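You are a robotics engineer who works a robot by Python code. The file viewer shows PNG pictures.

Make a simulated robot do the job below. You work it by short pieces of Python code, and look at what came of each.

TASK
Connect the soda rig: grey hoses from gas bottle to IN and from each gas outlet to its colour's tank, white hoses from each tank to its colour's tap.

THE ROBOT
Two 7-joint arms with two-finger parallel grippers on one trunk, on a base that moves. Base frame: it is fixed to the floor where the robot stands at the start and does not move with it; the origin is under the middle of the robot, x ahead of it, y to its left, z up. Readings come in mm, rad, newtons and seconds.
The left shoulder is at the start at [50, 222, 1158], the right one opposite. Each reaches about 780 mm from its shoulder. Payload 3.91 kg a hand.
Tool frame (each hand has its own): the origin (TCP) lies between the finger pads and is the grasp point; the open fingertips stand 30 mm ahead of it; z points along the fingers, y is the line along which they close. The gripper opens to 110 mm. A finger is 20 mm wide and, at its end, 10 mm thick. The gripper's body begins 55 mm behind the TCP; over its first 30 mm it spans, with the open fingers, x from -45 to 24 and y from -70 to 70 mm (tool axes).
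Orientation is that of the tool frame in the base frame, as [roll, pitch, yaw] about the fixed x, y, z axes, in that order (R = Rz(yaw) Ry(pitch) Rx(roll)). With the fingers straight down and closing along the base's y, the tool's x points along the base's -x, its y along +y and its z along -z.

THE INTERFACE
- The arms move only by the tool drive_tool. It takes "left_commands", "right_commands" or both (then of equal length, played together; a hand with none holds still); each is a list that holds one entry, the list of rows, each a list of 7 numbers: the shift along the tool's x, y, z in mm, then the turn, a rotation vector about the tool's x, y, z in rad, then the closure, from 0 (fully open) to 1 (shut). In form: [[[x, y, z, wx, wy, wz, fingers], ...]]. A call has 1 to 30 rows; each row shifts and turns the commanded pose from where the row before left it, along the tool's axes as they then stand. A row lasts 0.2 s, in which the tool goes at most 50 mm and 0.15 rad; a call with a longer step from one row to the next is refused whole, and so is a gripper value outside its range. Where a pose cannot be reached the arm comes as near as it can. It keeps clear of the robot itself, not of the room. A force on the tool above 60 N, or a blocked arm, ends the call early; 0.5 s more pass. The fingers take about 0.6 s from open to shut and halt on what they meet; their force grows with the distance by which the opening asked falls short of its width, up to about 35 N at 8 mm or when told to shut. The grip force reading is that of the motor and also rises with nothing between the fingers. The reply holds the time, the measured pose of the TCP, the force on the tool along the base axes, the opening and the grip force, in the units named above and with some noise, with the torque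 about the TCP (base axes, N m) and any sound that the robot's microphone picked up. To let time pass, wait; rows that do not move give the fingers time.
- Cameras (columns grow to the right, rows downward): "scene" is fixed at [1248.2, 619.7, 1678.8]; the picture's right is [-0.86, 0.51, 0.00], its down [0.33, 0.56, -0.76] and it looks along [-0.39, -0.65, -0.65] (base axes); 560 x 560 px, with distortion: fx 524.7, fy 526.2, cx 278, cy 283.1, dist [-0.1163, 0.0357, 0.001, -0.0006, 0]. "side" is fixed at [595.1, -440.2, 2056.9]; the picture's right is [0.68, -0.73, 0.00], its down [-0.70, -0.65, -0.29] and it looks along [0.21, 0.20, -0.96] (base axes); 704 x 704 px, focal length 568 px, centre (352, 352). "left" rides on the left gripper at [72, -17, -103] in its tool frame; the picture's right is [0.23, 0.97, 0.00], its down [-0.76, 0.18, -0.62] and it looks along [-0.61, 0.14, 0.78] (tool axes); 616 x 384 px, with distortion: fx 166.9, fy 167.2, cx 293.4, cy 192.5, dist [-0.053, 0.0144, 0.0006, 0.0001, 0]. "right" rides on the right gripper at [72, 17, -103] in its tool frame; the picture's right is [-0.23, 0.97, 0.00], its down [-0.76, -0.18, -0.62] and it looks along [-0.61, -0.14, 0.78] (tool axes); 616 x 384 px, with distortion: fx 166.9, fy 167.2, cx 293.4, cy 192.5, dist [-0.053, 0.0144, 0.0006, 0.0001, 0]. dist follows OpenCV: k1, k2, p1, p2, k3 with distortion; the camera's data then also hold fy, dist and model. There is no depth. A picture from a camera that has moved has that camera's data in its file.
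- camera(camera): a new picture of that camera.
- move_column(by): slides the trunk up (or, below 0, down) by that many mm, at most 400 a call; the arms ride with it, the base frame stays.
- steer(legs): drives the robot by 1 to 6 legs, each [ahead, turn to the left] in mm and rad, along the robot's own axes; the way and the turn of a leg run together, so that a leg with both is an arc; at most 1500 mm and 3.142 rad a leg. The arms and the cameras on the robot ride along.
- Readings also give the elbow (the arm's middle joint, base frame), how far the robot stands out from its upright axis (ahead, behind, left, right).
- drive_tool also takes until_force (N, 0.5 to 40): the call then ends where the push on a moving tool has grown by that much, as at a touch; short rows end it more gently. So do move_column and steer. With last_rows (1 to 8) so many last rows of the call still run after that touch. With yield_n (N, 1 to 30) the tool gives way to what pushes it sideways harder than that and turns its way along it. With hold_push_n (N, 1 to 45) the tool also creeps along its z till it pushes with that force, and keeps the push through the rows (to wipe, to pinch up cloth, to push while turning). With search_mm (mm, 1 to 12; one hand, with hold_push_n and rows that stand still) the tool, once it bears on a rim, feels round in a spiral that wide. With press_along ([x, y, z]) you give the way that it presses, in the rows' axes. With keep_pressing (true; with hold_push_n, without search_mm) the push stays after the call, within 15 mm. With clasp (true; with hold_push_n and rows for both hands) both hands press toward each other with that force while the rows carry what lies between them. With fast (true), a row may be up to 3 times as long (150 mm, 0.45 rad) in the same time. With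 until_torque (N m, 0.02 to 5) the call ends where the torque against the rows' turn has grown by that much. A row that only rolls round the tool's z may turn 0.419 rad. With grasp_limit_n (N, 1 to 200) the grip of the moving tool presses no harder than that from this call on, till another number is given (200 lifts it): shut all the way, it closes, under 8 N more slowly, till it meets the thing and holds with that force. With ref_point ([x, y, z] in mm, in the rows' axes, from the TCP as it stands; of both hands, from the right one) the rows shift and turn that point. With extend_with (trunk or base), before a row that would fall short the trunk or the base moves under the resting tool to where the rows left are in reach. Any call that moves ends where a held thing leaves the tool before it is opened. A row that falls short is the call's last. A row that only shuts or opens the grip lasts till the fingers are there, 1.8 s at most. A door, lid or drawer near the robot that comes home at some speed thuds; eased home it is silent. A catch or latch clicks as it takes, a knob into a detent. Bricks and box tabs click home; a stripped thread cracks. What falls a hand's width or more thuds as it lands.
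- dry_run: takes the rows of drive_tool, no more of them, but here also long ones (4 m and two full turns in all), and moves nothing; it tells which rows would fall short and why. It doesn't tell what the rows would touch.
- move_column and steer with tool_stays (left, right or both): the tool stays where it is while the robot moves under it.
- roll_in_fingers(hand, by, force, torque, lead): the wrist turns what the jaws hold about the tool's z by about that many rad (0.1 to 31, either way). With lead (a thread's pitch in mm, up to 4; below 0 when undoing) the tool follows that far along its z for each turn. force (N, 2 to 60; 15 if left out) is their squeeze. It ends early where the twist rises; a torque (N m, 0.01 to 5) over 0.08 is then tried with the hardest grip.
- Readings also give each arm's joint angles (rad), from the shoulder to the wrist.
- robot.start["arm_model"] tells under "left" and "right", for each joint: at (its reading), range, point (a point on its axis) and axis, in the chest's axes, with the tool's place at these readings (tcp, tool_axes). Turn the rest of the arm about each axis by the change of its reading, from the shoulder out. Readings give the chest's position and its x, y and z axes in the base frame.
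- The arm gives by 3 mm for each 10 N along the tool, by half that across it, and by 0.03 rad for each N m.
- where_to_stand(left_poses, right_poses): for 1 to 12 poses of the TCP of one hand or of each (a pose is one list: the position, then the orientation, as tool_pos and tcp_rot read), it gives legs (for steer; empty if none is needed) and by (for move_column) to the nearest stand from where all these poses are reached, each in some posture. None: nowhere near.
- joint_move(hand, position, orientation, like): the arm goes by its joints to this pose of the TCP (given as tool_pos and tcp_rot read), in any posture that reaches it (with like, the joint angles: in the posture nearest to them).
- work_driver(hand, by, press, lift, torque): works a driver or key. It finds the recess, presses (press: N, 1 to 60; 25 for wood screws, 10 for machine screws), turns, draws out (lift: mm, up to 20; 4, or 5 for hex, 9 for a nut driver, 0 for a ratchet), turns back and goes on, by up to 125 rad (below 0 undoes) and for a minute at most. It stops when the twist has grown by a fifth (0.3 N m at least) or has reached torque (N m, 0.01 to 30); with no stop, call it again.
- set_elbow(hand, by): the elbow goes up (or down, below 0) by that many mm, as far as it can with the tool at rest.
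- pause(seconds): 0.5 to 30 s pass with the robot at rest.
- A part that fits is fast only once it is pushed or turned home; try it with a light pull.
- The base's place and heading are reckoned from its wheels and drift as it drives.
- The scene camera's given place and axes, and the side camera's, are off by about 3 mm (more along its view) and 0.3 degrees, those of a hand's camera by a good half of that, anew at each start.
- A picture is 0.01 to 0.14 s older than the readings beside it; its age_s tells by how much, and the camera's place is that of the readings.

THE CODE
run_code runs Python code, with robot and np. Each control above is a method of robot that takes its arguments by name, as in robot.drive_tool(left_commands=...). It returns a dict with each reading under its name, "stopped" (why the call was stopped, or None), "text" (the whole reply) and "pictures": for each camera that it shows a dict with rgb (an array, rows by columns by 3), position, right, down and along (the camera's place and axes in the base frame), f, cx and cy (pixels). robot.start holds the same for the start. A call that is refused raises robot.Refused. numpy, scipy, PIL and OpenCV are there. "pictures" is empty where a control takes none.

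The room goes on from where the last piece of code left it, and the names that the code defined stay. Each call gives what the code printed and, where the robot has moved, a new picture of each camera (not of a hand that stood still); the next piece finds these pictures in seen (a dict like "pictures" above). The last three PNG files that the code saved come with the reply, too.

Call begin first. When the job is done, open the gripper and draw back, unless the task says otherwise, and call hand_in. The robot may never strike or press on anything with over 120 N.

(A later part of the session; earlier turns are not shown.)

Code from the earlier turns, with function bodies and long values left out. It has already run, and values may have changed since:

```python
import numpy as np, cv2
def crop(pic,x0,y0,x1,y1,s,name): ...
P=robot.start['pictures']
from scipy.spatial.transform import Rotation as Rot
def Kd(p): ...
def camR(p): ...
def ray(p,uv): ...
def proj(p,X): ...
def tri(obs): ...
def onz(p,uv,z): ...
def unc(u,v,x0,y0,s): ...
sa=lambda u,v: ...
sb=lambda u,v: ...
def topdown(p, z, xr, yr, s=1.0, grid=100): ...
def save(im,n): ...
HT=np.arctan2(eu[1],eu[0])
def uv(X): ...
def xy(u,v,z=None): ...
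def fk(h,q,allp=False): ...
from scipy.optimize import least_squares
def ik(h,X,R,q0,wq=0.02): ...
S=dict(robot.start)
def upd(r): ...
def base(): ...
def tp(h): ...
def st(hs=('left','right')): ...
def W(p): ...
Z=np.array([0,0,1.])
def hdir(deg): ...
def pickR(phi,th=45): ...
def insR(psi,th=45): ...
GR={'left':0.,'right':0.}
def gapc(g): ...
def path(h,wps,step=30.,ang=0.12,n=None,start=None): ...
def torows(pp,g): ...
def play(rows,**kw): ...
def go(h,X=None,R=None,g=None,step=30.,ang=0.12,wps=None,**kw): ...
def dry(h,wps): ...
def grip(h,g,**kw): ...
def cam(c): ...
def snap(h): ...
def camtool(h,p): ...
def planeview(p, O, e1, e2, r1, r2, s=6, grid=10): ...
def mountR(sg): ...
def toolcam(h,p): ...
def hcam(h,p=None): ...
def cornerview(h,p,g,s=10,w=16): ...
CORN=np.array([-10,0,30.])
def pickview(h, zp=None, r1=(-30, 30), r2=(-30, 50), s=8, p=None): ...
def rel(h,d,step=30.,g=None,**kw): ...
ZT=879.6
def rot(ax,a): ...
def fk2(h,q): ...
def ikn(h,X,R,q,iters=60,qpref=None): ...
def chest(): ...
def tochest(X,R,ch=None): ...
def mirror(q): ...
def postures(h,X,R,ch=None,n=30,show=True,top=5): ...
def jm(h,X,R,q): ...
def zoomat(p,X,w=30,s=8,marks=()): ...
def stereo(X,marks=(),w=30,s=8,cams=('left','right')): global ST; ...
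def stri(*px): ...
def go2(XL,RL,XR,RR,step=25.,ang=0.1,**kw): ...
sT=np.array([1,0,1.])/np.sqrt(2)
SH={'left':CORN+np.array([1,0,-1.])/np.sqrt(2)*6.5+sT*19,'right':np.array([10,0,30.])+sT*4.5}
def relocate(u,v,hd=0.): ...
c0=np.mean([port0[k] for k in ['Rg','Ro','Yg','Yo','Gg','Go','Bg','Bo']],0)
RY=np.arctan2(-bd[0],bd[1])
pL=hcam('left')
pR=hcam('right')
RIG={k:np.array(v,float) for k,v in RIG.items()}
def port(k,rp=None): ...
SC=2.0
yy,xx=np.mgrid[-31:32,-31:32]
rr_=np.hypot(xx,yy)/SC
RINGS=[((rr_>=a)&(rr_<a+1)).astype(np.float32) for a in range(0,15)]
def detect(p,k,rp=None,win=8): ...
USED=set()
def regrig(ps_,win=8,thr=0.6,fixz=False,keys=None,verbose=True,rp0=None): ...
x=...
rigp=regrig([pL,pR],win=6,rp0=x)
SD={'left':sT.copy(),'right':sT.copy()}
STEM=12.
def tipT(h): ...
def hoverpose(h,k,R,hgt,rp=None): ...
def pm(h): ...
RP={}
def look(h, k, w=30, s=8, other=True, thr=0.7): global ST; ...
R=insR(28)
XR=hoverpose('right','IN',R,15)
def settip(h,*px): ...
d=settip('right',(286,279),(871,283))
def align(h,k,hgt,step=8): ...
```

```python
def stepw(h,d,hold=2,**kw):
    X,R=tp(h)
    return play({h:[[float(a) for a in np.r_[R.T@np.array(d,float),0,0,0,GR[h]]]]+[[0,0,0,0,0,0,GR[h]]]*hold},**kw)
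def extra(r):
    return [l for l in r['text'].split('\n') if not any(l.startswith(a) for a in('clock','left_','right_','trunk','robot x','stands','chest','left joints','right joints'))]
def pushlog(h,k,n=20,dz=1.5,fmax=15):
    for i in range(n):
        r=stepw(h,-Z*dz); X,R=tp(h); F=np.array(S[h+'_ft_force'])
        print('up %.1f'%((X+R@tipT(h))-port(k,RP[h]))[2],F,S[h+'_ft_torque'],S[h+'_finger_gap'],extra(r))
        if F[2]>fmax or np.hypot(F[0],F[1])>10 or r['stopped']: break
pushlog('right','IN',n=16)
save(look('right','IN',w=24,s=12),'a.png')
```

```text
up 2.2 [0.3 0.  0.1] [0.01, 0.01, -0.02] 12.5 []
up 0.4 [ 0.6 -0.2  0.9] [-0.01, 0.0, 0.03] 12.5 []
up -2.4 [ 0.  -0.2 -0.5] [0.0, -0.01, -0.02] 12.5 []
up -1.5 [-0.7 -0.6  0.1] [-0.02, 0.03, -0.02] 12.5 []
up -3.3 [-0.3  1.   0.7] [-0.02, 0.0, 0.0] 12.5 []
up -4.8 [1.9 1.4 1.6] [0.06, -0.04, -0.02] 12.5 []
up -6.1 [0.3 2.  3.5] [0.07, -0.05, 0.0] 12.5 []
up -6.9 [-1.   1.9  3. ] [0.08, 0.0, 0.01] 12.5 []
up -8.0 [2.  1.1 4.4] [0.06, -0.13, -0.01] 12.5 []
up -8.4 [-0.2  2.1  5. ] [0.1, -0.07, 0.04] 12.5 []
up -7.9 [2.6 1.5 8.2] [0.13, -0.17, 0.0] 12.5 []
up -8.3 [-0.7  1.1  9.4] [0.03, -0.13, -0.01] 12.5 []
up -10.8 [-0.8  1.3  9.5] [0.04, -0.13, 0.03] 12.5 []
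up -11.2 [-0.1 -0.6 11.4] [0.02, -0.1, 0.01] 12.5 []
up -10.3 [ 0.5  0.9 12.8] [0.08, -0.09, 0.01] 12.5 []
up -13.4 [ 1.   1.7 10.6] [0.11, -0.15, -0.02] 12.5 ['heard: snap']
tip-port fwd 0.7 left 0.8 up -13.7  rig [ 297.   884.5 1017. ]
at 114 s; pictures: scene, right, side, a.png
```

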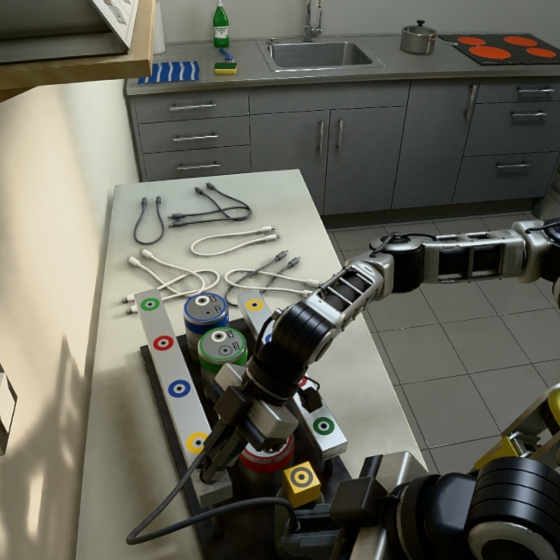

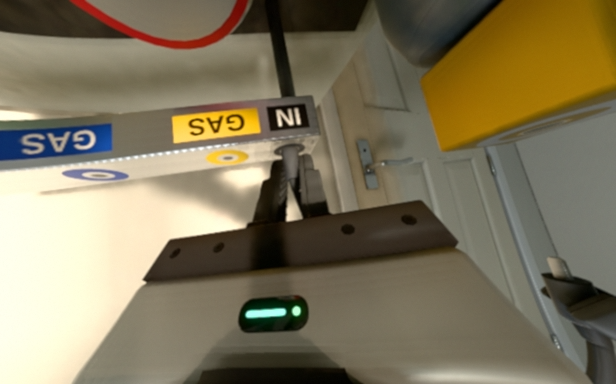

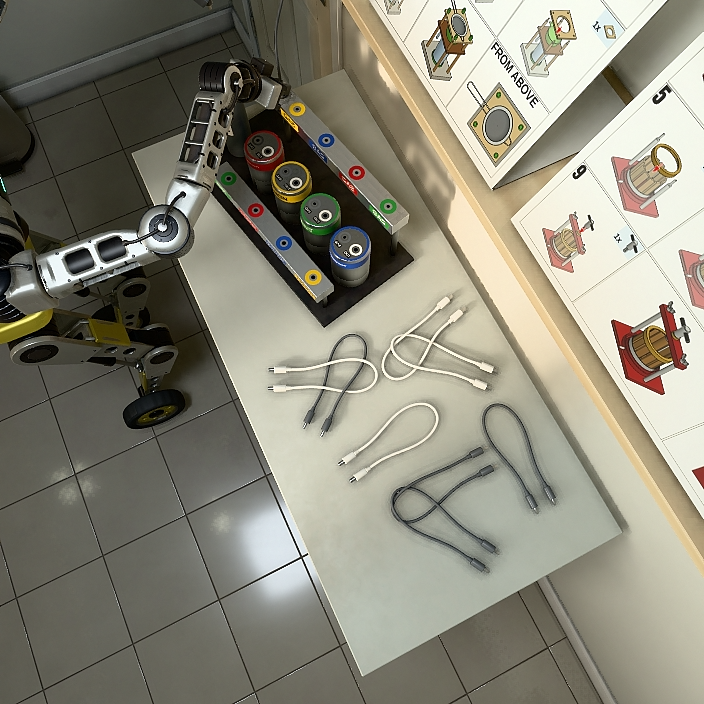

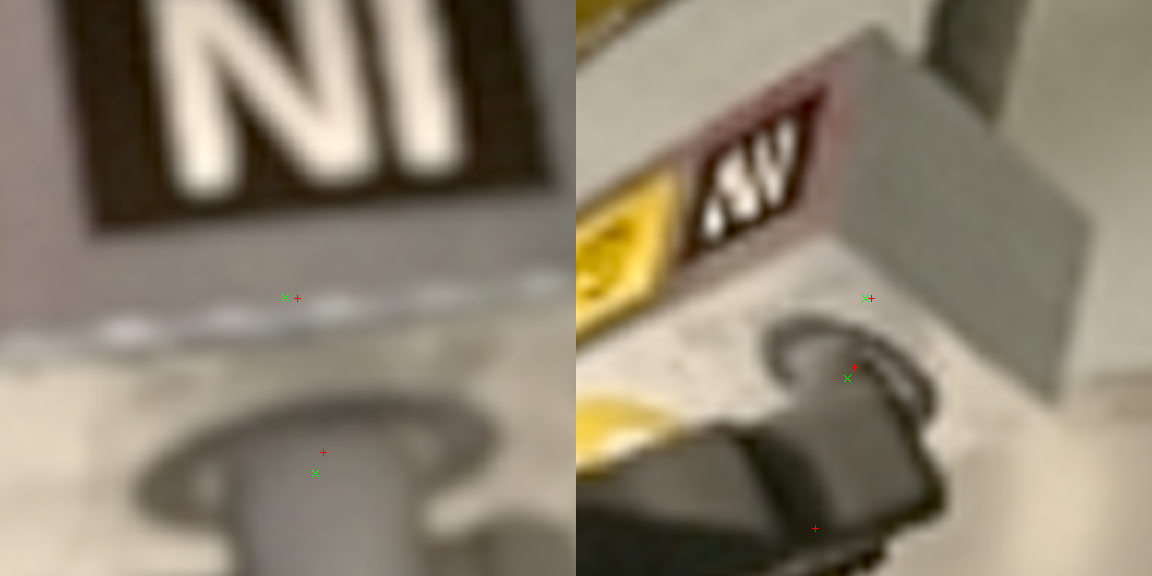

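```python
pushlog('right','IN',n=3,fmax=17)
for i in range(14):
    r=stepw('right',Z*1.2); X,R=tp('right'); F=np.array(S['right_ft_force'])
    print('up %.1f'%((X+R@tipT('right'))-port('IN',RP['right']))[2],F,extra(r))
    if F[2]<-4: break
save(look('right','IN',w=24,s=12),'a.png')
```

```text
up -13.7 [ 1.2  2.  12.2] [0.04, -0.15, 0.03] 12.5 []
up -13.7 [ 0.8  0.9 14.2] [0.05, -0.13, 0.0] 12.5 []
up -13.7 [ 0.3  0.6 17.4] [0.02, -0.14, 0.01] 12.5 []
up -13.7 [-0.5  0.4 14.5] []
up -13.7 [ 0.   1.6 12.2] []
up -13.8 [-1.6  1.2 11.8] []
up -13.7 [-0.6  1.  10. ] []
up -13.8 [-1.9  1.2  7.2] []
up -13.8 [-0.5  1.3  6.3] []
up -13.8 [-0.9  1.6  5.1] []
up -13.8 [-1.2  1.6  3.8] []
up -13.7 [0.6 0.3 2.6] []
up -14.5 [-1.4  2.  -0.2] []
up -14.5 [-1.2  1.3 -3.5] []
up -14.5 [-1.5  1.  -6.6] []
tip-port fwd 0.9 left 0.7 up -13.8  rig [ 295.5  884.7 1016.3]
at 125 s; pictures: scene, side, a.png
```

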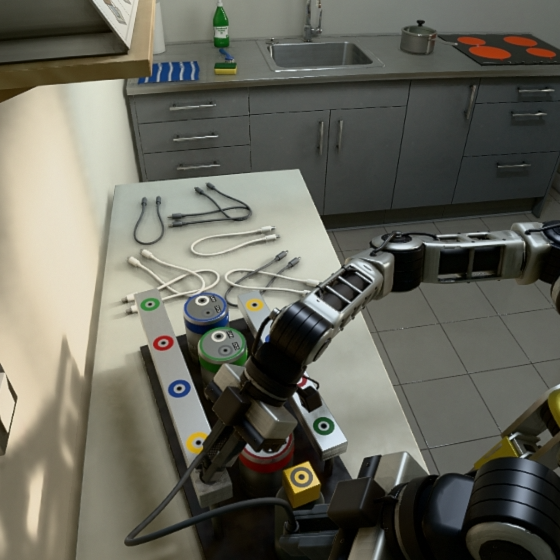

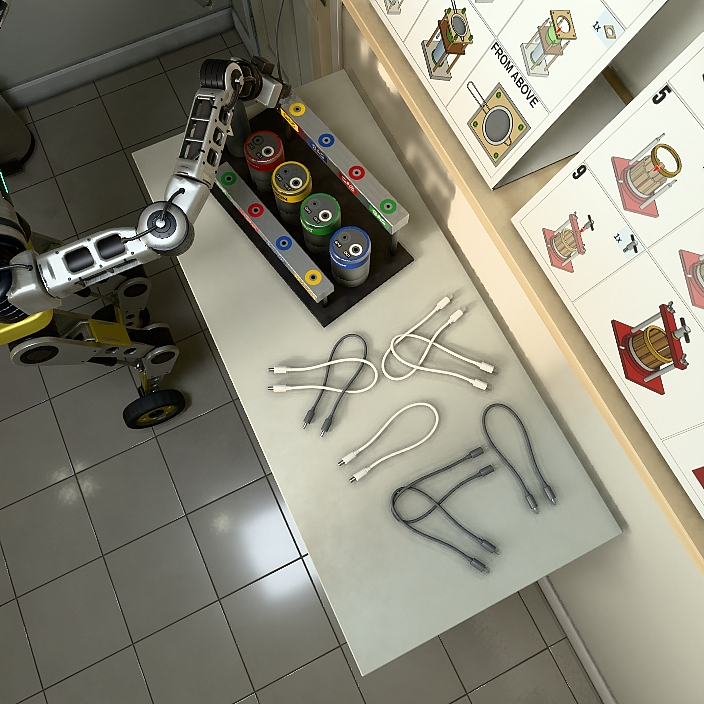

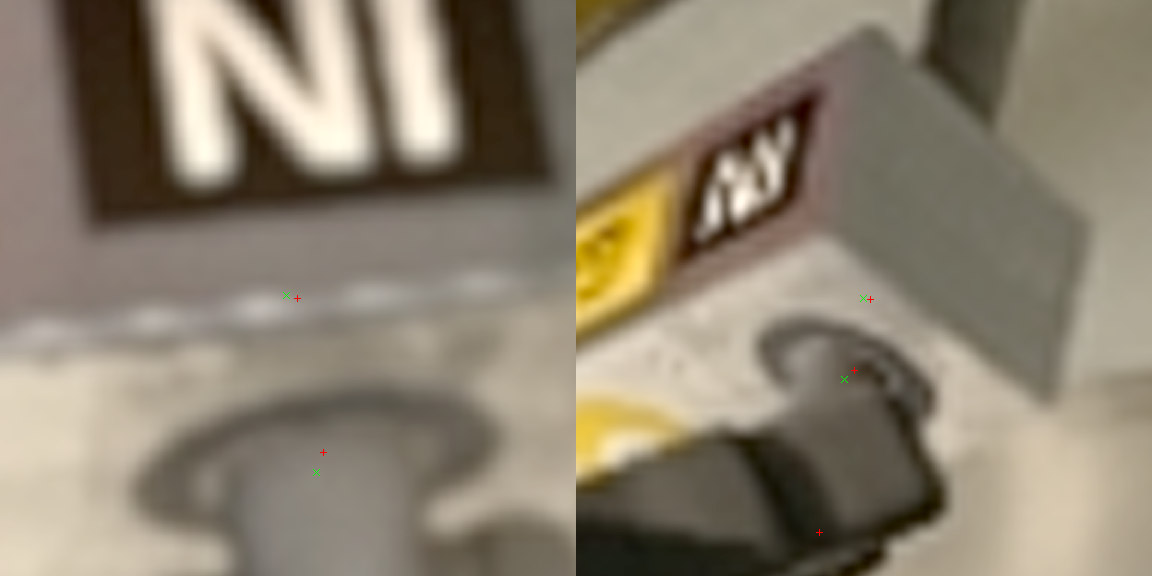

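```python
STEM=13.5; 
stepw('right',-Z*2.6); grip('right',gapc(30)); USED.add('IN')
def fwd(h): hh=tp(h)[1][:,2].copy();hh[2]=0;return hh/np.linalg.norm(hh)
_go=go
def go(h,X=None,R=None,g=None,step=30.,ang=0.12,wps=None,**kw):
    r=_go(h,X,R,g,step,ang,wps,**kw)
    ex=[l for l in extra(r) if not l.startswith('stopped in row')]
    if ex: print('NOTE',h,ex)
    Xe=(wps[-1][0] if wps else X)
    if Xe is not None and not r['stopped'] and np.linalg.norm(tp(h)[0]-Xe)>6: print('SHORT',h,tp(h)[0]-Xe)
    return r
rel('right',-fwd('right')*45+Z*25,step=12); print(S['right_ft_force'])
R=insR(45); go('right',W([190,990,1190]),R)
SH['left']=CORN+np.array([1,0,-1.])/np.sqrt(2)*6.5+sT*17.5
R=insR(-25); XL=hoverpose('left','bottle',R,12)
dry('left',[(XL+Z*50,R),(XL,R),(XL-Z*30,R)])
postures('left',XL,R,top=4); st()
```

```text
[-0.3, 0.3, 0.5]
every row is in reach
  marg 0.61 [1.55, 0.57, -1.11, 1.73, 1.13, -1.4, 0.66] elbow [ -22.8 1443.5 1160.9]
  marg 0.55 [1.49, 0.54, -1.03, 1.73, 1.09, -1.45, 0.63] elbow [ -19.3 1436.9 1146.6]
  marg 0.74 [2.1, 0.62, -1.83, 1.73, 1.47, -0.95, 0.79] elbow [ -60.9 1454.1 1279.6]
  marg 0.54 [1.47, 0.53, -1.0, 1.73, 1.07, -1.47, 0.62] elbow [ -18.2 1434.4 1141.6]
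t 129.6 stop None base uv [-331.8 1073.2] hd 0.003 chest z 1156.9 out [618.0, 293.0, 487.0, 463.0]
  left uvz [ 253.1 1268.4 1212.6] F [0.6, 0.1, -0.6] gap 13.3 gf 34.7 q [1.8, 0.78, -1.28, 1.45, -1.56, 1.26, -3.0]
  right uvz [ 187.7  990.1 1190.4] F [-0.5, -0.7, -1.0] gap 29.8 gf 0.0 q [1.61, 0.66, -1.05, 1.72, 1.47, -1.36, 0.29]
at 130 s; pictures: scene, right, side
```

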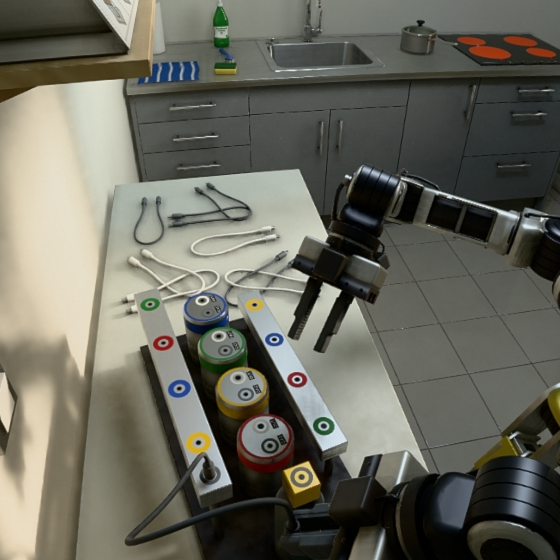

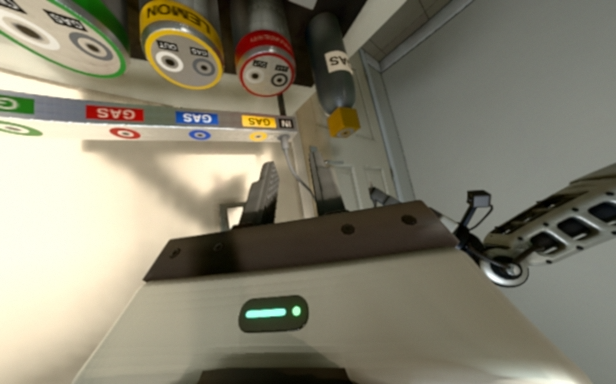

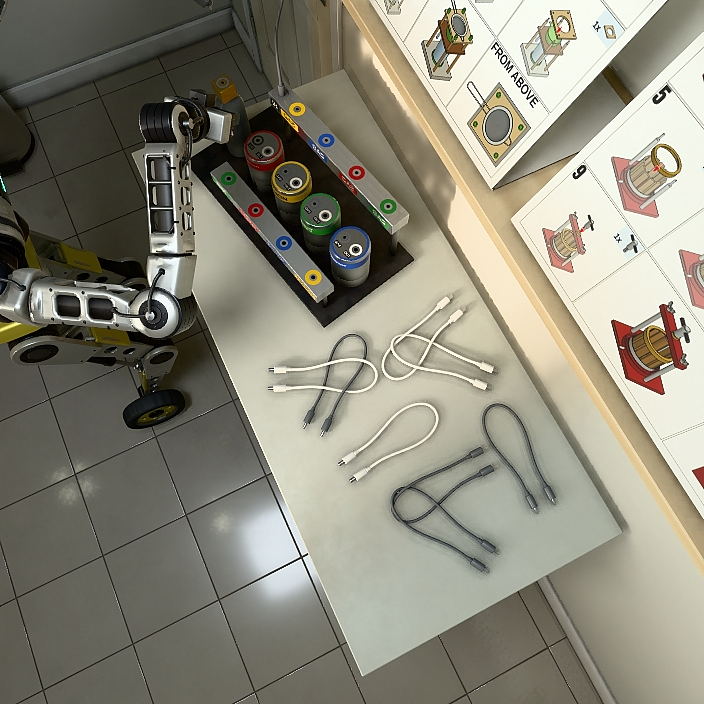

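```python
go('left',XL+Z*60,R,step=20); print(tp('left')[0]-XL, Rot.from_matrix(tp('left')[1]@R.T).as_rotvec()*57.3)
go('left',XL+Z*30,R,step=15); print(tp('left')[0]-XL, Rot.from_matrix(tp('left')[1]@R.T).as_rotvec()*57.3)
a=look('left','bottle',w=30,s=9)
align('left','bottle',8)
save(look('left','bottle',w=24,s=12),'a.png'); st(['left'])
```

```text
[ 0.5 -0.6 60.7] [ 0.2 -0.1 -0.3]
[-1.   0.9 29.8] [-0.4  0.3  0.1]
tip-port fwd 2.3 left -1.5 up 42.2  rig [ 297.3  886.5 1014.4]
tip-port fwd 0.0 left 0.1 up 7.2  rig [ 298.3  884.8 1015.3]
t 133.7 stop None base uv [-331.8 1073.2] hd 0.003 chest z 1156.9 out [581.0, 293.0, 449.0, 463.0]
  left uvz [ 217.6 1157.4 1147.6] F [-0.2, 0.0, 0.2] gap 13.3 gf 35.1 q [1.76, 0.64, -1.4, 1.75, -1.87, 1.21, -2.4]
at 134 s; pictures: scene, left, side, a.png
```

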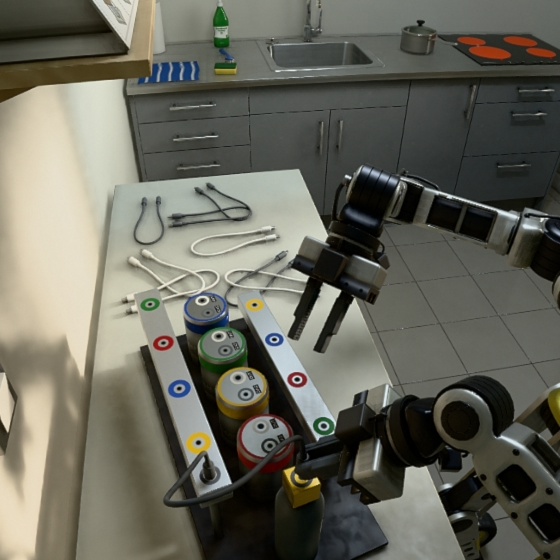

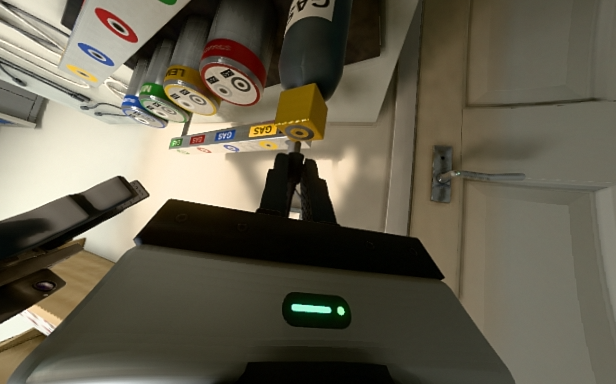

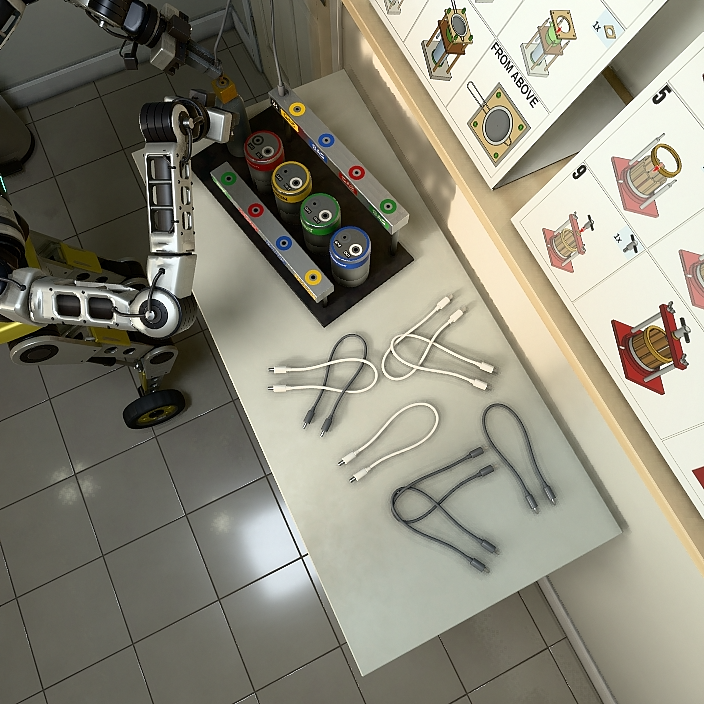

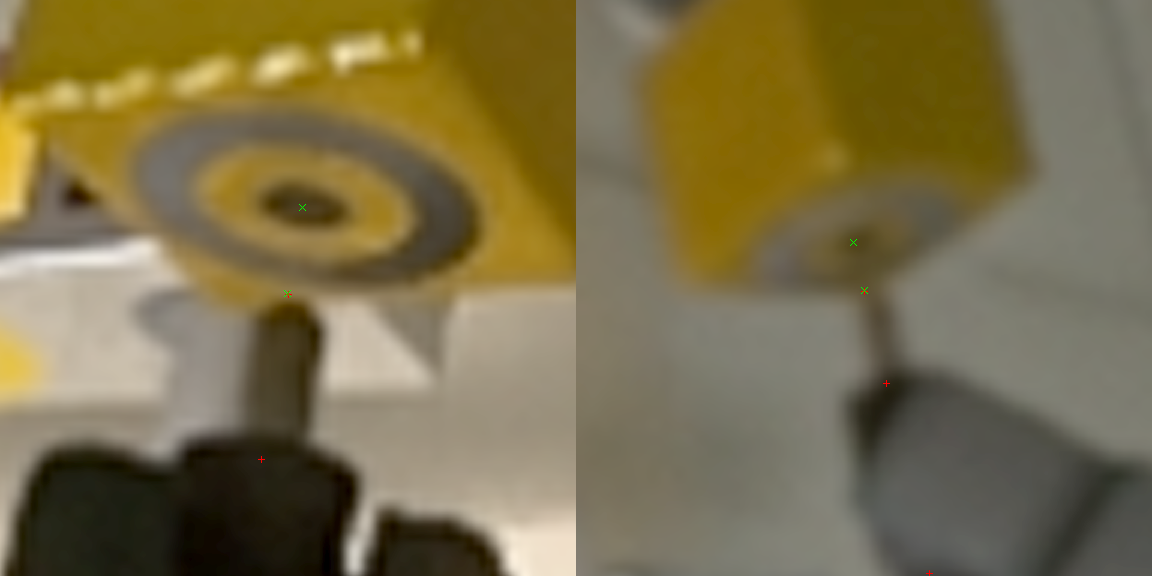

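```python
def upd_(h,k): X,R=tp(h); return ((X+R@tipT(h))-port(k,RP[h]))[2]
def insert(h,k,fmax=24):
    log=[];snapd=False;F0=np.array(S[h+'_ft_force'])*0
    u0=upd_(h,k)
    if u0>4: stepw(h,-Z*(u0-3))
    for i in range(30):
        r=stepw(h,-Z*1.5); F=np.array(S[h+'_ft_force'])-F0; u=upd_(h,k); ex=extra(r)
        log.append('%.0f:%.0f'%(u,F[2])+('/%.0f'%np.hypot(*F[:2]) if np.hypot(*F[:2])>4 else '')+(str(ex) if ex else ''))
        if any('snap' in e or 'click' in e for e in ex): snapd=True
        if r['stopped']: break
        if snapd and F[2]>14: break
        if F[2]>6 and u>-3.5: log.append('RIM'); break
        if F[2]>fmax or np.hypot(F[0],F[1])>12: log.append('FORCE'); break
    print(' '.join(log))
    if not snapd: return False
    ub=upd_(h,k);log=[]
    for i in range(16):
        F=S[h+'_ft_force'][2]; r=stepw(h,Z*(4 if F>9 else 2 if F>3 else 1.2)); F=S[h+'_ft_force'][2]; ex=extra(r)
        log.append('%.0f:%.0f'%(upd_(h,k),F)+(str(ex) if ex else ''))
        if F<-3.5 or upd_(h,k)>ub+4: break
    ok=F<-3.5 and upd_(h,k)<ub+3
    print('pull',' '.join(log),'HOLDS' if ok else 'LOOSE')
    stepw(h,Z*F*0.4)
    return ok
ok=insert('left','bottle')
save(look('left','bottle',w=24,s=12),'a.png')
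```

```text
1:-1 1:-1 -1:-1 -2:0 -3:2 -4:3 -5:4 -6:3 -7:4 -8:5 -9:8 -9:9 -9:10 -10:12 -14:10['heard: snap'] -14:10 -14:11 -14:14 -14:16
pull -14:11 -14:6 -14:3 -14:2 -13:-2 -13:-3 -13:-5 HOLDS
tip-port fwd -0.0 left -0.3 up -14.5  rig [ 297.5  884.6 1016.7]
at 154 s; pictures: scene, left, side, a.png
```

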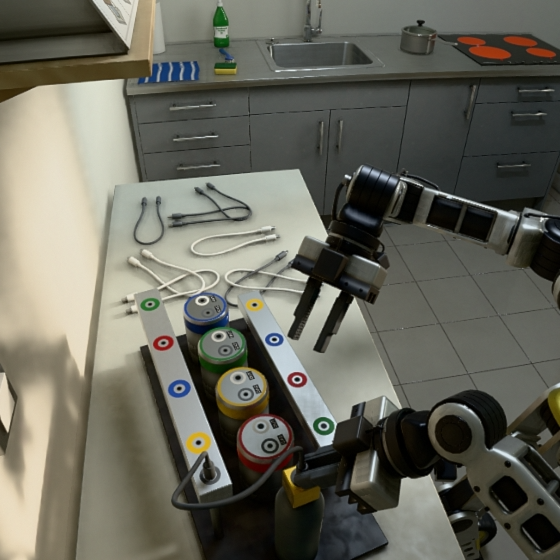

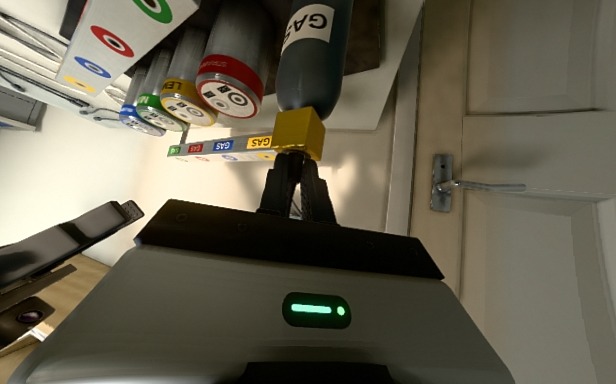

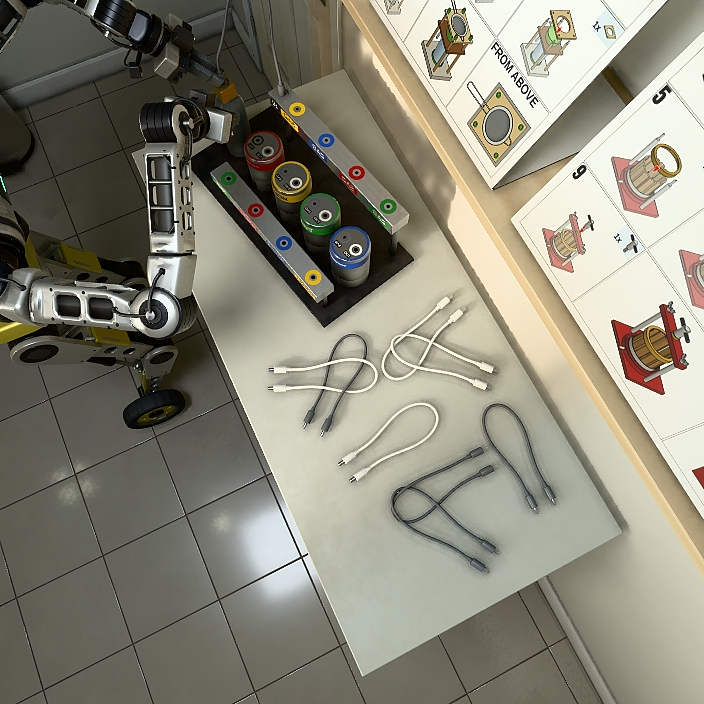

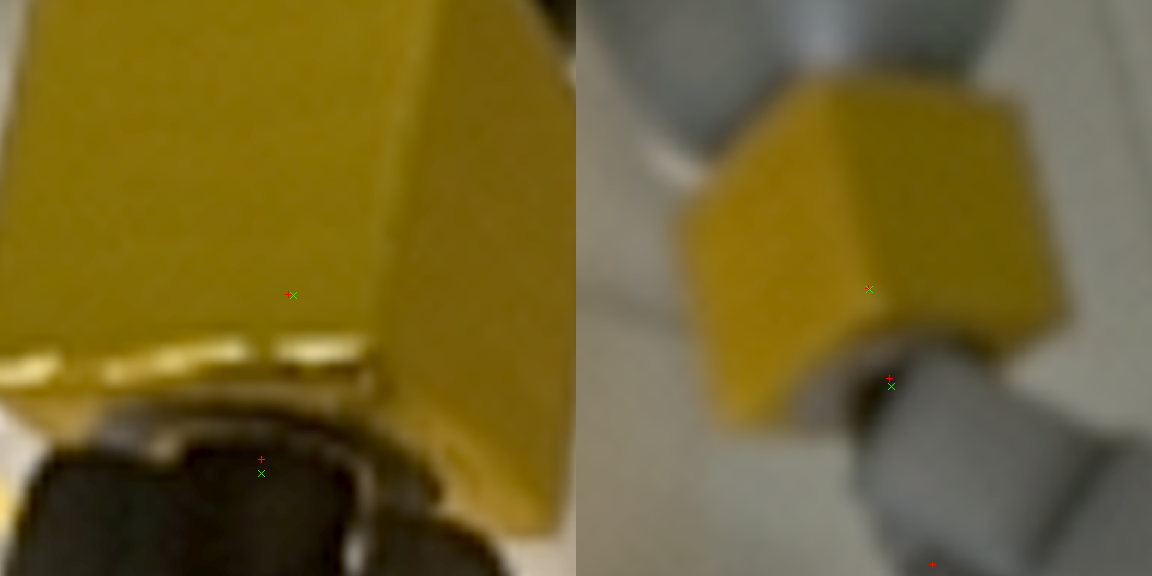

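```python
def release(h,k):
    grip(h,gapc(30)); USED.add(k)
    rel(h,-fwd(h)*45+Z*28,step=12); print('F',S[h+'_ft_force'])
release('left','bottle')
go2(W([170,1220,1250]),insR(-20),W([170,940,1250]),insR(20)); st()
pd=cam('side')
acc=np.mean([cam('side')['rgb'].astype(float) for i in range(4)],0); pd['rgb']=acc.astype(np.uint8)
def tview(p,u0,u1,v0,v1,s=2,z=None,grid=50):
    im=planeview(p,W([0,0,ZT+5 if z is None else z]),-hdir(90),hdir(0),(-v1,-v0),(u0,u1),s,grid); return im
save(tview(pd,30,560,20,660,2),'a.png')
```

```text
F [-0.2, 0.3, -0.3]
t 157.2 stop None base uv [-331.8 1073.3] hd 0.003 chest z 1155.6 out [537.0, 293.0, 484.0, 472.0]
  left uvz [ 169.3 1220.8 1249. ] F [-0.3, 0.4, 0.7] gap 30.3 gf 0.0 q [1.96, 0.77, -1.29, 1.79, -1.68, 1.44, -2.44]
  right uvz [ 170.7  942.9 1249.3] F [-0.3, 0.7, -0.8] gap 29.8 gf 0.1 q [1.82, 0.7, -1.09, 1.79, 1.36, -1.58, 0.72]
at 157 s; pictures: scene, right, left, side, a.png
```

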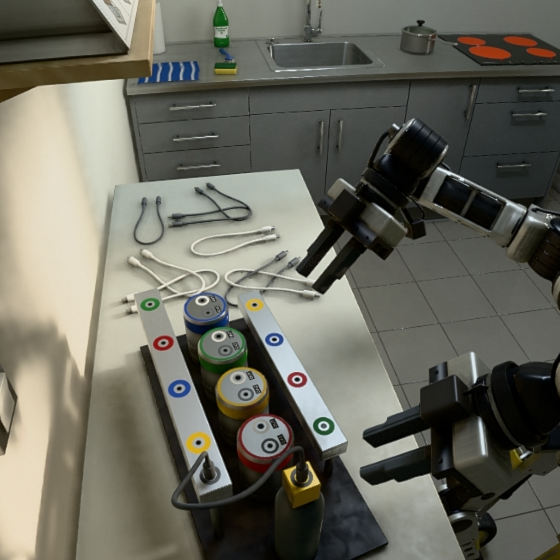

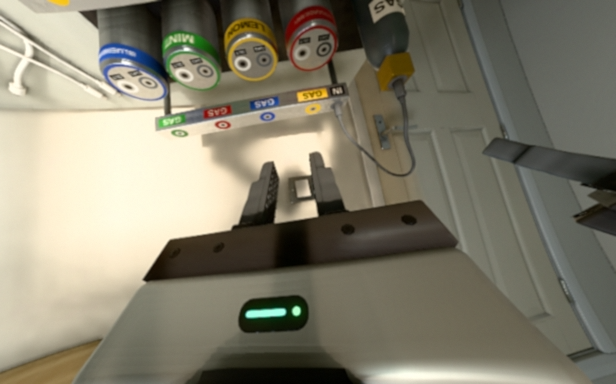

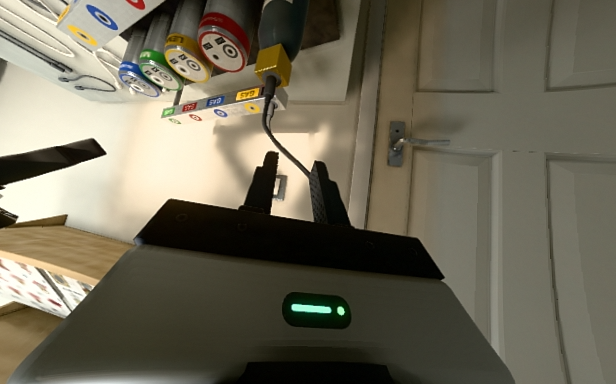

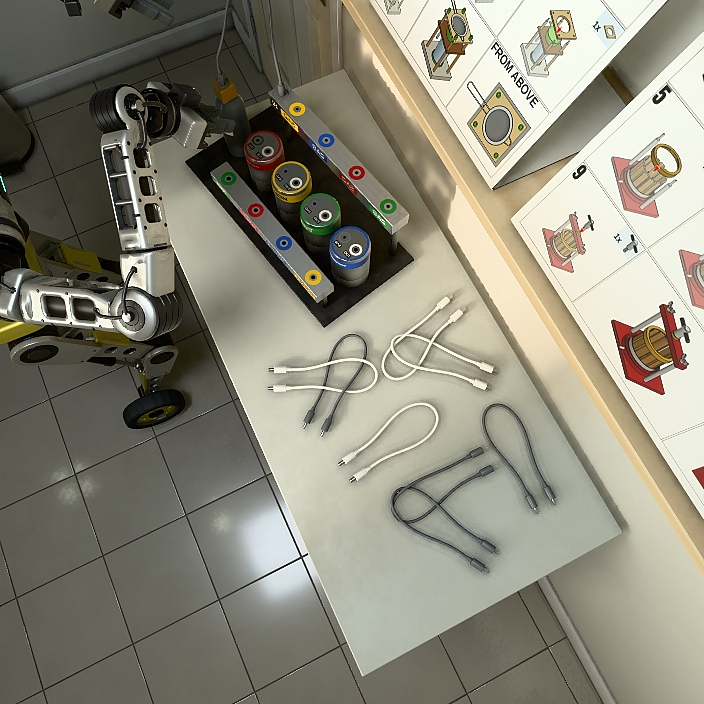

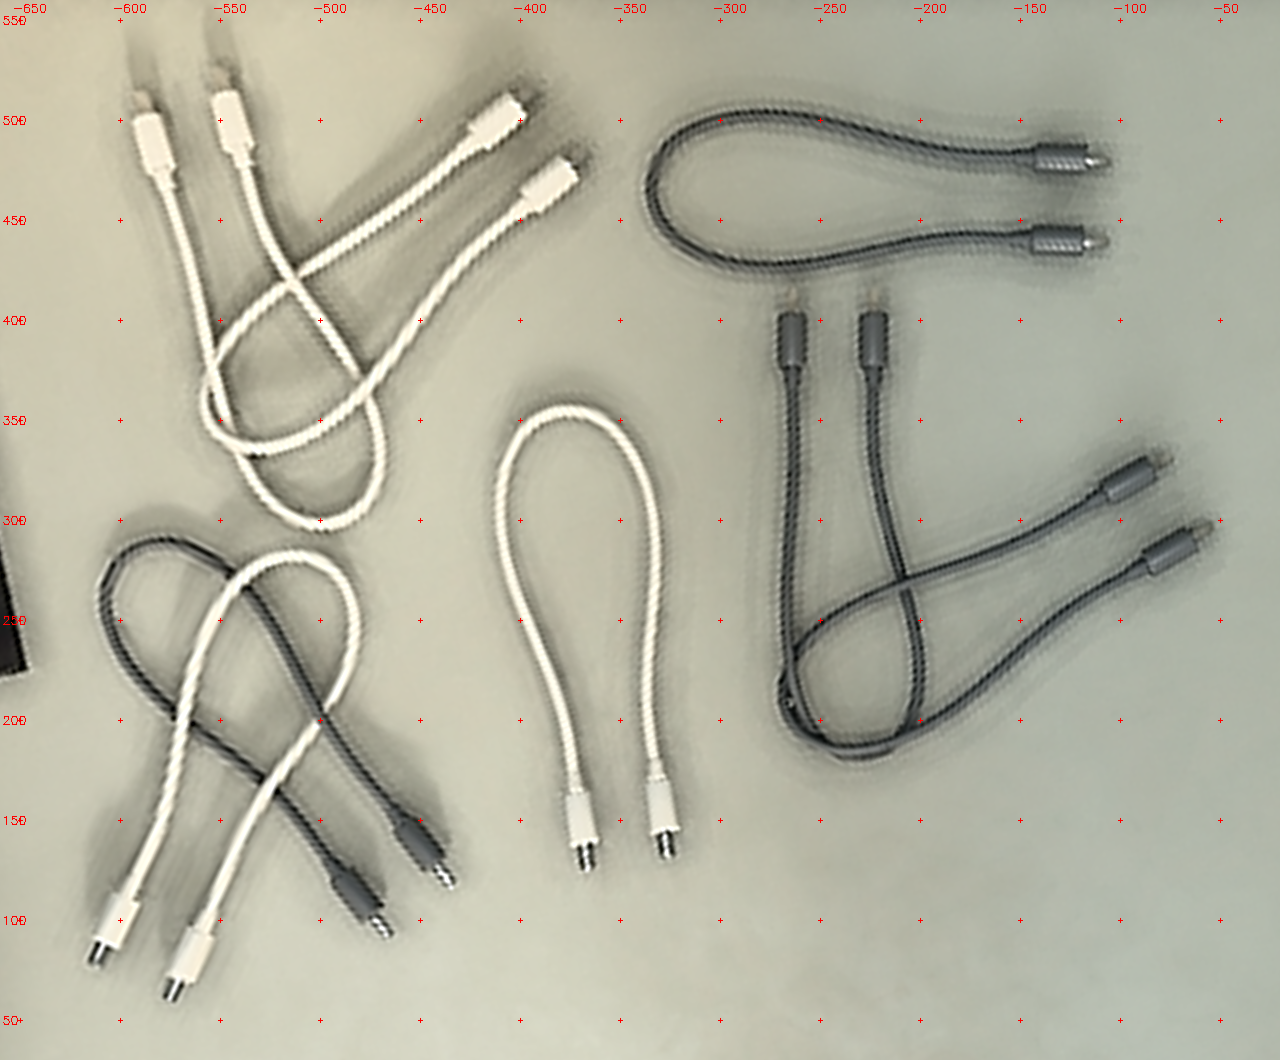

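```python
def chat(u,v,hd,z=1157): return W([u,v,z]),rot([0,0,1],HT+np.radians(hd))
def pickpose(u,v,phi,th=45,hgt=0.):
    R=pickR(phi,th); Xc=W([u,v,ZT+hgt])-hdir(phi)*5.5
    return Xc-R@CORN,R
for nm,h,pk,b in [('G3','left',(285,75,-62),(-320,200,-10)),('G3','left',(285,75,-62),(-320,150,0)),('G5','left',(441,131,-91),(-320,100,-30)),('G4','left',(391,263,0),(-320,200,-15)),('G4','right',(391,263,0),(-320,400,15)),('G1','left',(139,451,-139),(-320,450,0)),('G1','left',(139,451,-139),(-320,450,-30))]:
    print(nm,h,b); postures(h,*pickpose(*pk),ch=chat(*b),top=4)
```

```text
G3 left (-320, 200, -10)
  marg 0.76 [1.23, 0.36, -1.4, 1.23, -1.84, 0.73, -0.08] elbow [  49.   447.6 1064.8]
  marg 0.76 [1.23, 0.36, -1.39, 1.23, -1.84, 0.73, -0.08] elbow [  48.8  447.6 1064.2]
  marg 0.75 [1.18, 0.35, -1.3, 1.23, -1.89, 0.78, -0.1] elbow [  44.8  445.6 1052.2]
  marg 0.76 [1.44, 0.36, -1.76, 1.23, -1.59, 0.53, -0.03] elbow [  61.3  445.2 1116.4]
G3 left (-320, 150, 0)
  marg 0.62 [1.29, 0.22, -1.48, 1.09, -1.59, 0.7, -0.33] elbow [  13.9  417.3 1077.3]
  marg 0.62 [1.31, 0.22, -1.52, 1.09, -1.56, 0.69, -0.33] elbow [  15.2  417.6 1082.1]
  marg 0.59 [1.17, 0.19, -1.25, 1.09, -1.79, 0.83, -0.35] elbow [   4.5  410.8 1046.7]
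  marg 0.61 [1.45, 0.21, -1.78, 1.09, -1.31, 0.55, -0.36] elbow [  22.5  414.8 1116.9]
G5 left (-320, 100, -30)
  none
G4 left (-320, 200, -15)
  marg 0.94 [1.27, 0.61, -1.47, 1.33, 0.62, -1.07, -1.92] elbow [  61.7  488.5 1084. ]
  marg 0.96 [1.31, 0.62, -1.54, 1.33, 0.65, -1.05, -1.89] elbow [  64.   488.4 1093. ]
  marg 0.87 [1.13, 0.59, -1.24, 1.33, 0.52, -1.13, -2.04] elbow [  52.7  484.9 1053.1]
  marg 0.96 [1.35, 0.62, -1.6, 1.33, 0.67, -1.03, -1.86] elbow [  65.9  487.9 1101.2]
G4 right (-320, 400, 15)
  marg 0.94 [1.14, 0.8, -1.29, 1.42, 0.61, -1.03, -2.07] elbow [  34.8   58.9 1070. ]
  marg 0.78 [0.95, 0.73, -0.97, 1.42, 0.5, -1.11, -2.22] elbow [  23.4   69.2 1031. ]
  marg 0.36 [1.2, 0.8, -1.38, 1.42, -2.51, 1.0, 1.11] elbow [  37.7   57.9 1080.6]
  marg 0.23 [0.96, 0.73, -0.99, 1.42, -2.63, 1.11, 0.93] elbow [  23.9   68.6 1032.6]
G1 left (-320, 450, 0)
  marg 0.50 [1.45, 0.18, -1.81, 0.84, -0.71, 1.51, -1.9] elbow [  23.7  706.9 1117.9]
  marg 0.35 [1.27, 0.18, -1.36, 0.84, -1.12, 1.66, -1.79] elbow [  14.2  707.7 1073.5]
  marg 0.35 [1.27, 0.18, -1.36, 0.84, -1.13, 1.66, -1.78] elbow [  14.   707.6 1073. ]
  marg 0.33 [1.25, 0.18, -1.31, 0.84, 1.97, -1.68, 1.37] elbow [  12.8  706.5 1068.6]
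G1 left (-320, 450, -30)
  marg 0.66 [1.14, 1.12, -1.38, 1.58, -0.95, 1.35, -1.62] elbow [  81.2  775.  1099.9]
  marg 0.69 [1.23, 1.13, -1.49, 1.58, -0.91, 1.32, -1.64] elbow [  83.8  774.2 1109.9]
  marg 0.60 [1.01, 1.11, -1.2, 1.58, -1.02, 1.4, -1.59] elbow [  76.9  775.1 1083.9]
  marg 0.58 [0.96, 1.09, -1.12, 1.58, -1.05, 1.43, -1.57] elbow [  74.7  774.7 1076.3]
at 157 s; pictures: none, as the robot has not moved
```

```python
relocate(-320,200,np.radians(-10)); st()
def rb(x,y,z):   # robot-relative point
    b=base(); return np.r_[b[:2],0]+rot([0,0,1],b[2])@np.array([x,y,0.])+Z*z
def hd(): return np.degrees(base()[2]-HT)
go('right',rb(470,-330,1150),insR(hd()+10))
X,R=pickpose(285,75,-62,hgt=40)
dry('left',[(X+Z*120,R),(X,R),(X-Z*40,R)])
```

```text
t 169.1 stop None base uv [-315.3  206. ] hd -0.173 chest z 1156.4 out [536.0, 293.0, 484.0, 472.0]
  left uvz [ 206.8  257.6 1248.2] F [0.5, -0.3, -0.3] gap 30.3 gf 0.1 q [1.96, 0.77, -1.29, 1.79, -1.68, 1.44, -2.44]
  right uvz [ 157.5  -14.4 1248.9] F [0.1, 0.1, 0.2] gap 29.8 gf 0.1 q [1.82, 0.7, -1.09, 1.78, 1.36, -1.58, 0.72]
every row is in reach
at 171 s; pictures: scene, right, left, side
```

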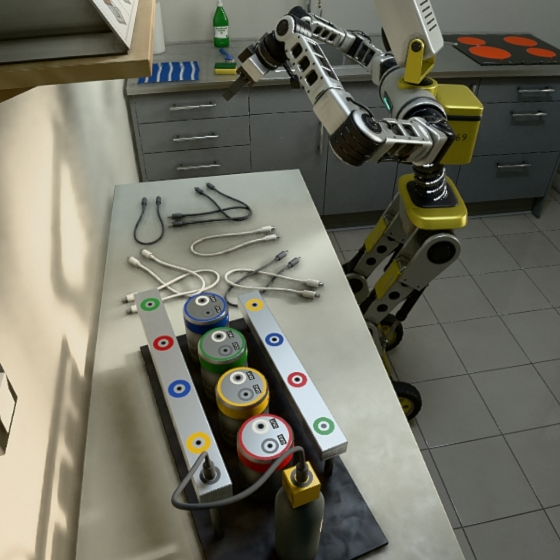

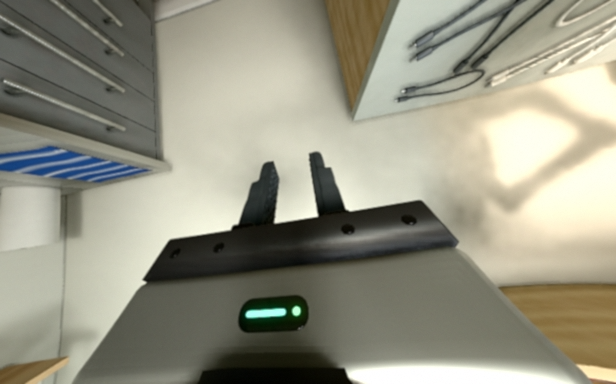

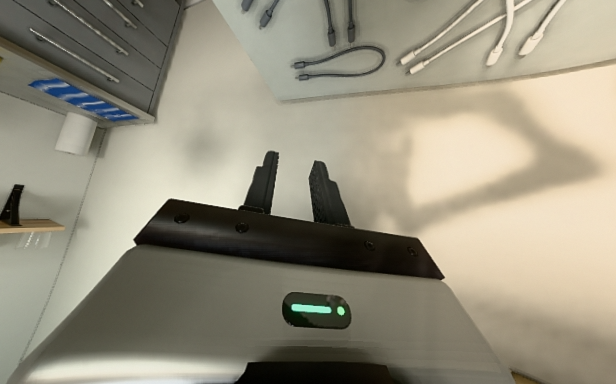

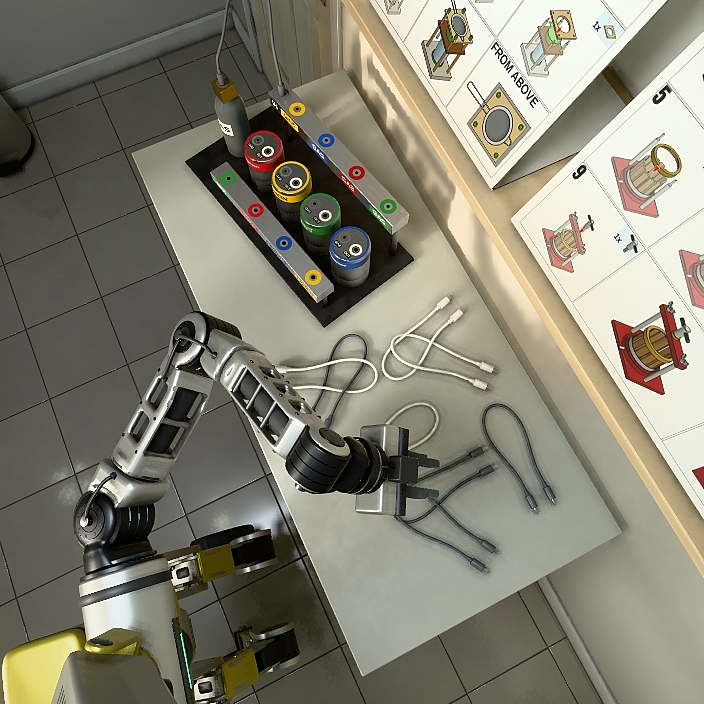

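```python
from scipy.ndimage import map_coordinates,gaussian_filter
from scipy.optimize import minimize
def fitplug(h,white=False,guess=(0,5.5),rng_=14,arng=20,p=None,zp=None):
    p=hcam(h,p); X,R=p['X'],p['R']; rad=8 if white else 7; L=13.6
    O=X+R@CORN; O[2]=ZT+rad if zp is None else zp
    sd=np.cross(Z,R[:,1]); sd/=np.linalg.norm(sd); sd*=np.sign(sd@R[:,0]); e1=np.cross(sd,Z)
    s=4; r1=(-50,50); r2=(-45,55)
    im=planeview(p,O,e1,sd,r1,r2,s,grid=0); g=gaussian_filter(im.astype(float).mean(2),1.5)*(1 if white else -1)
    t=np.linspace(-11,11,9); w=np.linspace(-4,4,5)
    pts=np.array([(rad,a) for a in t]+[(-rad,a) for a in t]+[(a,L+.3) for a in (-5.5,-4.5,4.5,5.5)]*2+[(a,-L) for a in(-5.5,5.5)])
    nr=np.array([(1,0)]*9+[(-1,0)]*9+[(0,1)]*8+[(0,-1)]*2)
    def score(x):
        x=np.atleast_2d(x);c,s_=np.cos(np.radians(x[:,2]))[:,None],np.sin(np.radians(x[:,2]))[:,None];o=[]
        for q in (pts-nr*1.0,pts+nr*1.0):
            a=x[:,:1]+c*q[:,0]-s_*q[:,1];b=x[:,1:2]+s_*q[:,0]+c*q[:,1]
            o.append(map_coordinates(g,[(r2[1]-b)*s,(a-r1[0])*s],order=1,mode='nearest'))
        d=o[0]-o[1]; return (np.sign(d)*np.sqrt(np.abs(d)+1)).mean(1)
    G=np.array(np.meshgrid(guess[0]+np.arange(-rng_,rng_+.1,1),guess[1]+np.arange(-rng_,rng_+.1,1),np.arange(-arng,arng+.1,4))).reshape(3,-1).T
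    x0=G[score(G).argmax()]
    x=minimize(lambda x:-score(x)[0],x0,method='Nelder-Mead',options=dict(initial_simplex=x0+np.vstack([np.zeros(3),np.diag([.5,.5,2])]))).x
    c,s_=np.cos(np.radians(x[2])),np.sin(np.radians(x[2]))
    v=planeview(p,O,e1,sd,(-35,35),(-35,45),6)
    for a,b in [(rad,L),(-rad,L),(-rad,-L),(rad,-L),(0,L+13.5)]:
        cv2.drawMarker(v,(int((x[0]+c*a-s_*b+35)*6),int((45-(x[1]+s_*a+c*b))*6)),(0,255,0),cv2.MARKER_TILTED_CROSS,7,1)
    C=O+e1*x[0]+sd*x[1]; phi=np.degrees(np.arctan2(sd[1],sd[0])-HT)+x[2]
    print('plug at',np.round(x,1),'score %.1f'%score(x)[0],'uv',uv(C),'phi %.1f'%phi)
    return C,phi,v
go('left',wps=[(X+Z*120,R),(X-Z*5,R)],g=gapc(32)); st(['left'])
C,phi,v=fitplug('left'); save(v,'a.png')
```

```text
t 177.0 stop None base uv [-315.2  206. ] hd -0.173 chest z 1152.4 out [636.0, 293.0, 382.0, 576.0]
  left uvz [275.   92.  945.9] F [-0.4, 0.0, 0.1] gap 32.4 gf 0.1 q [1.3, 0.38, -1.38, 1.32, -1.84, 0.8, 0.01]
plug at [11.5  6.7  3.5] score 5.3 uv [274.5  68.3 886.6] phi -58.7
at 177 s; pictures: scene, left, side, a.png
```

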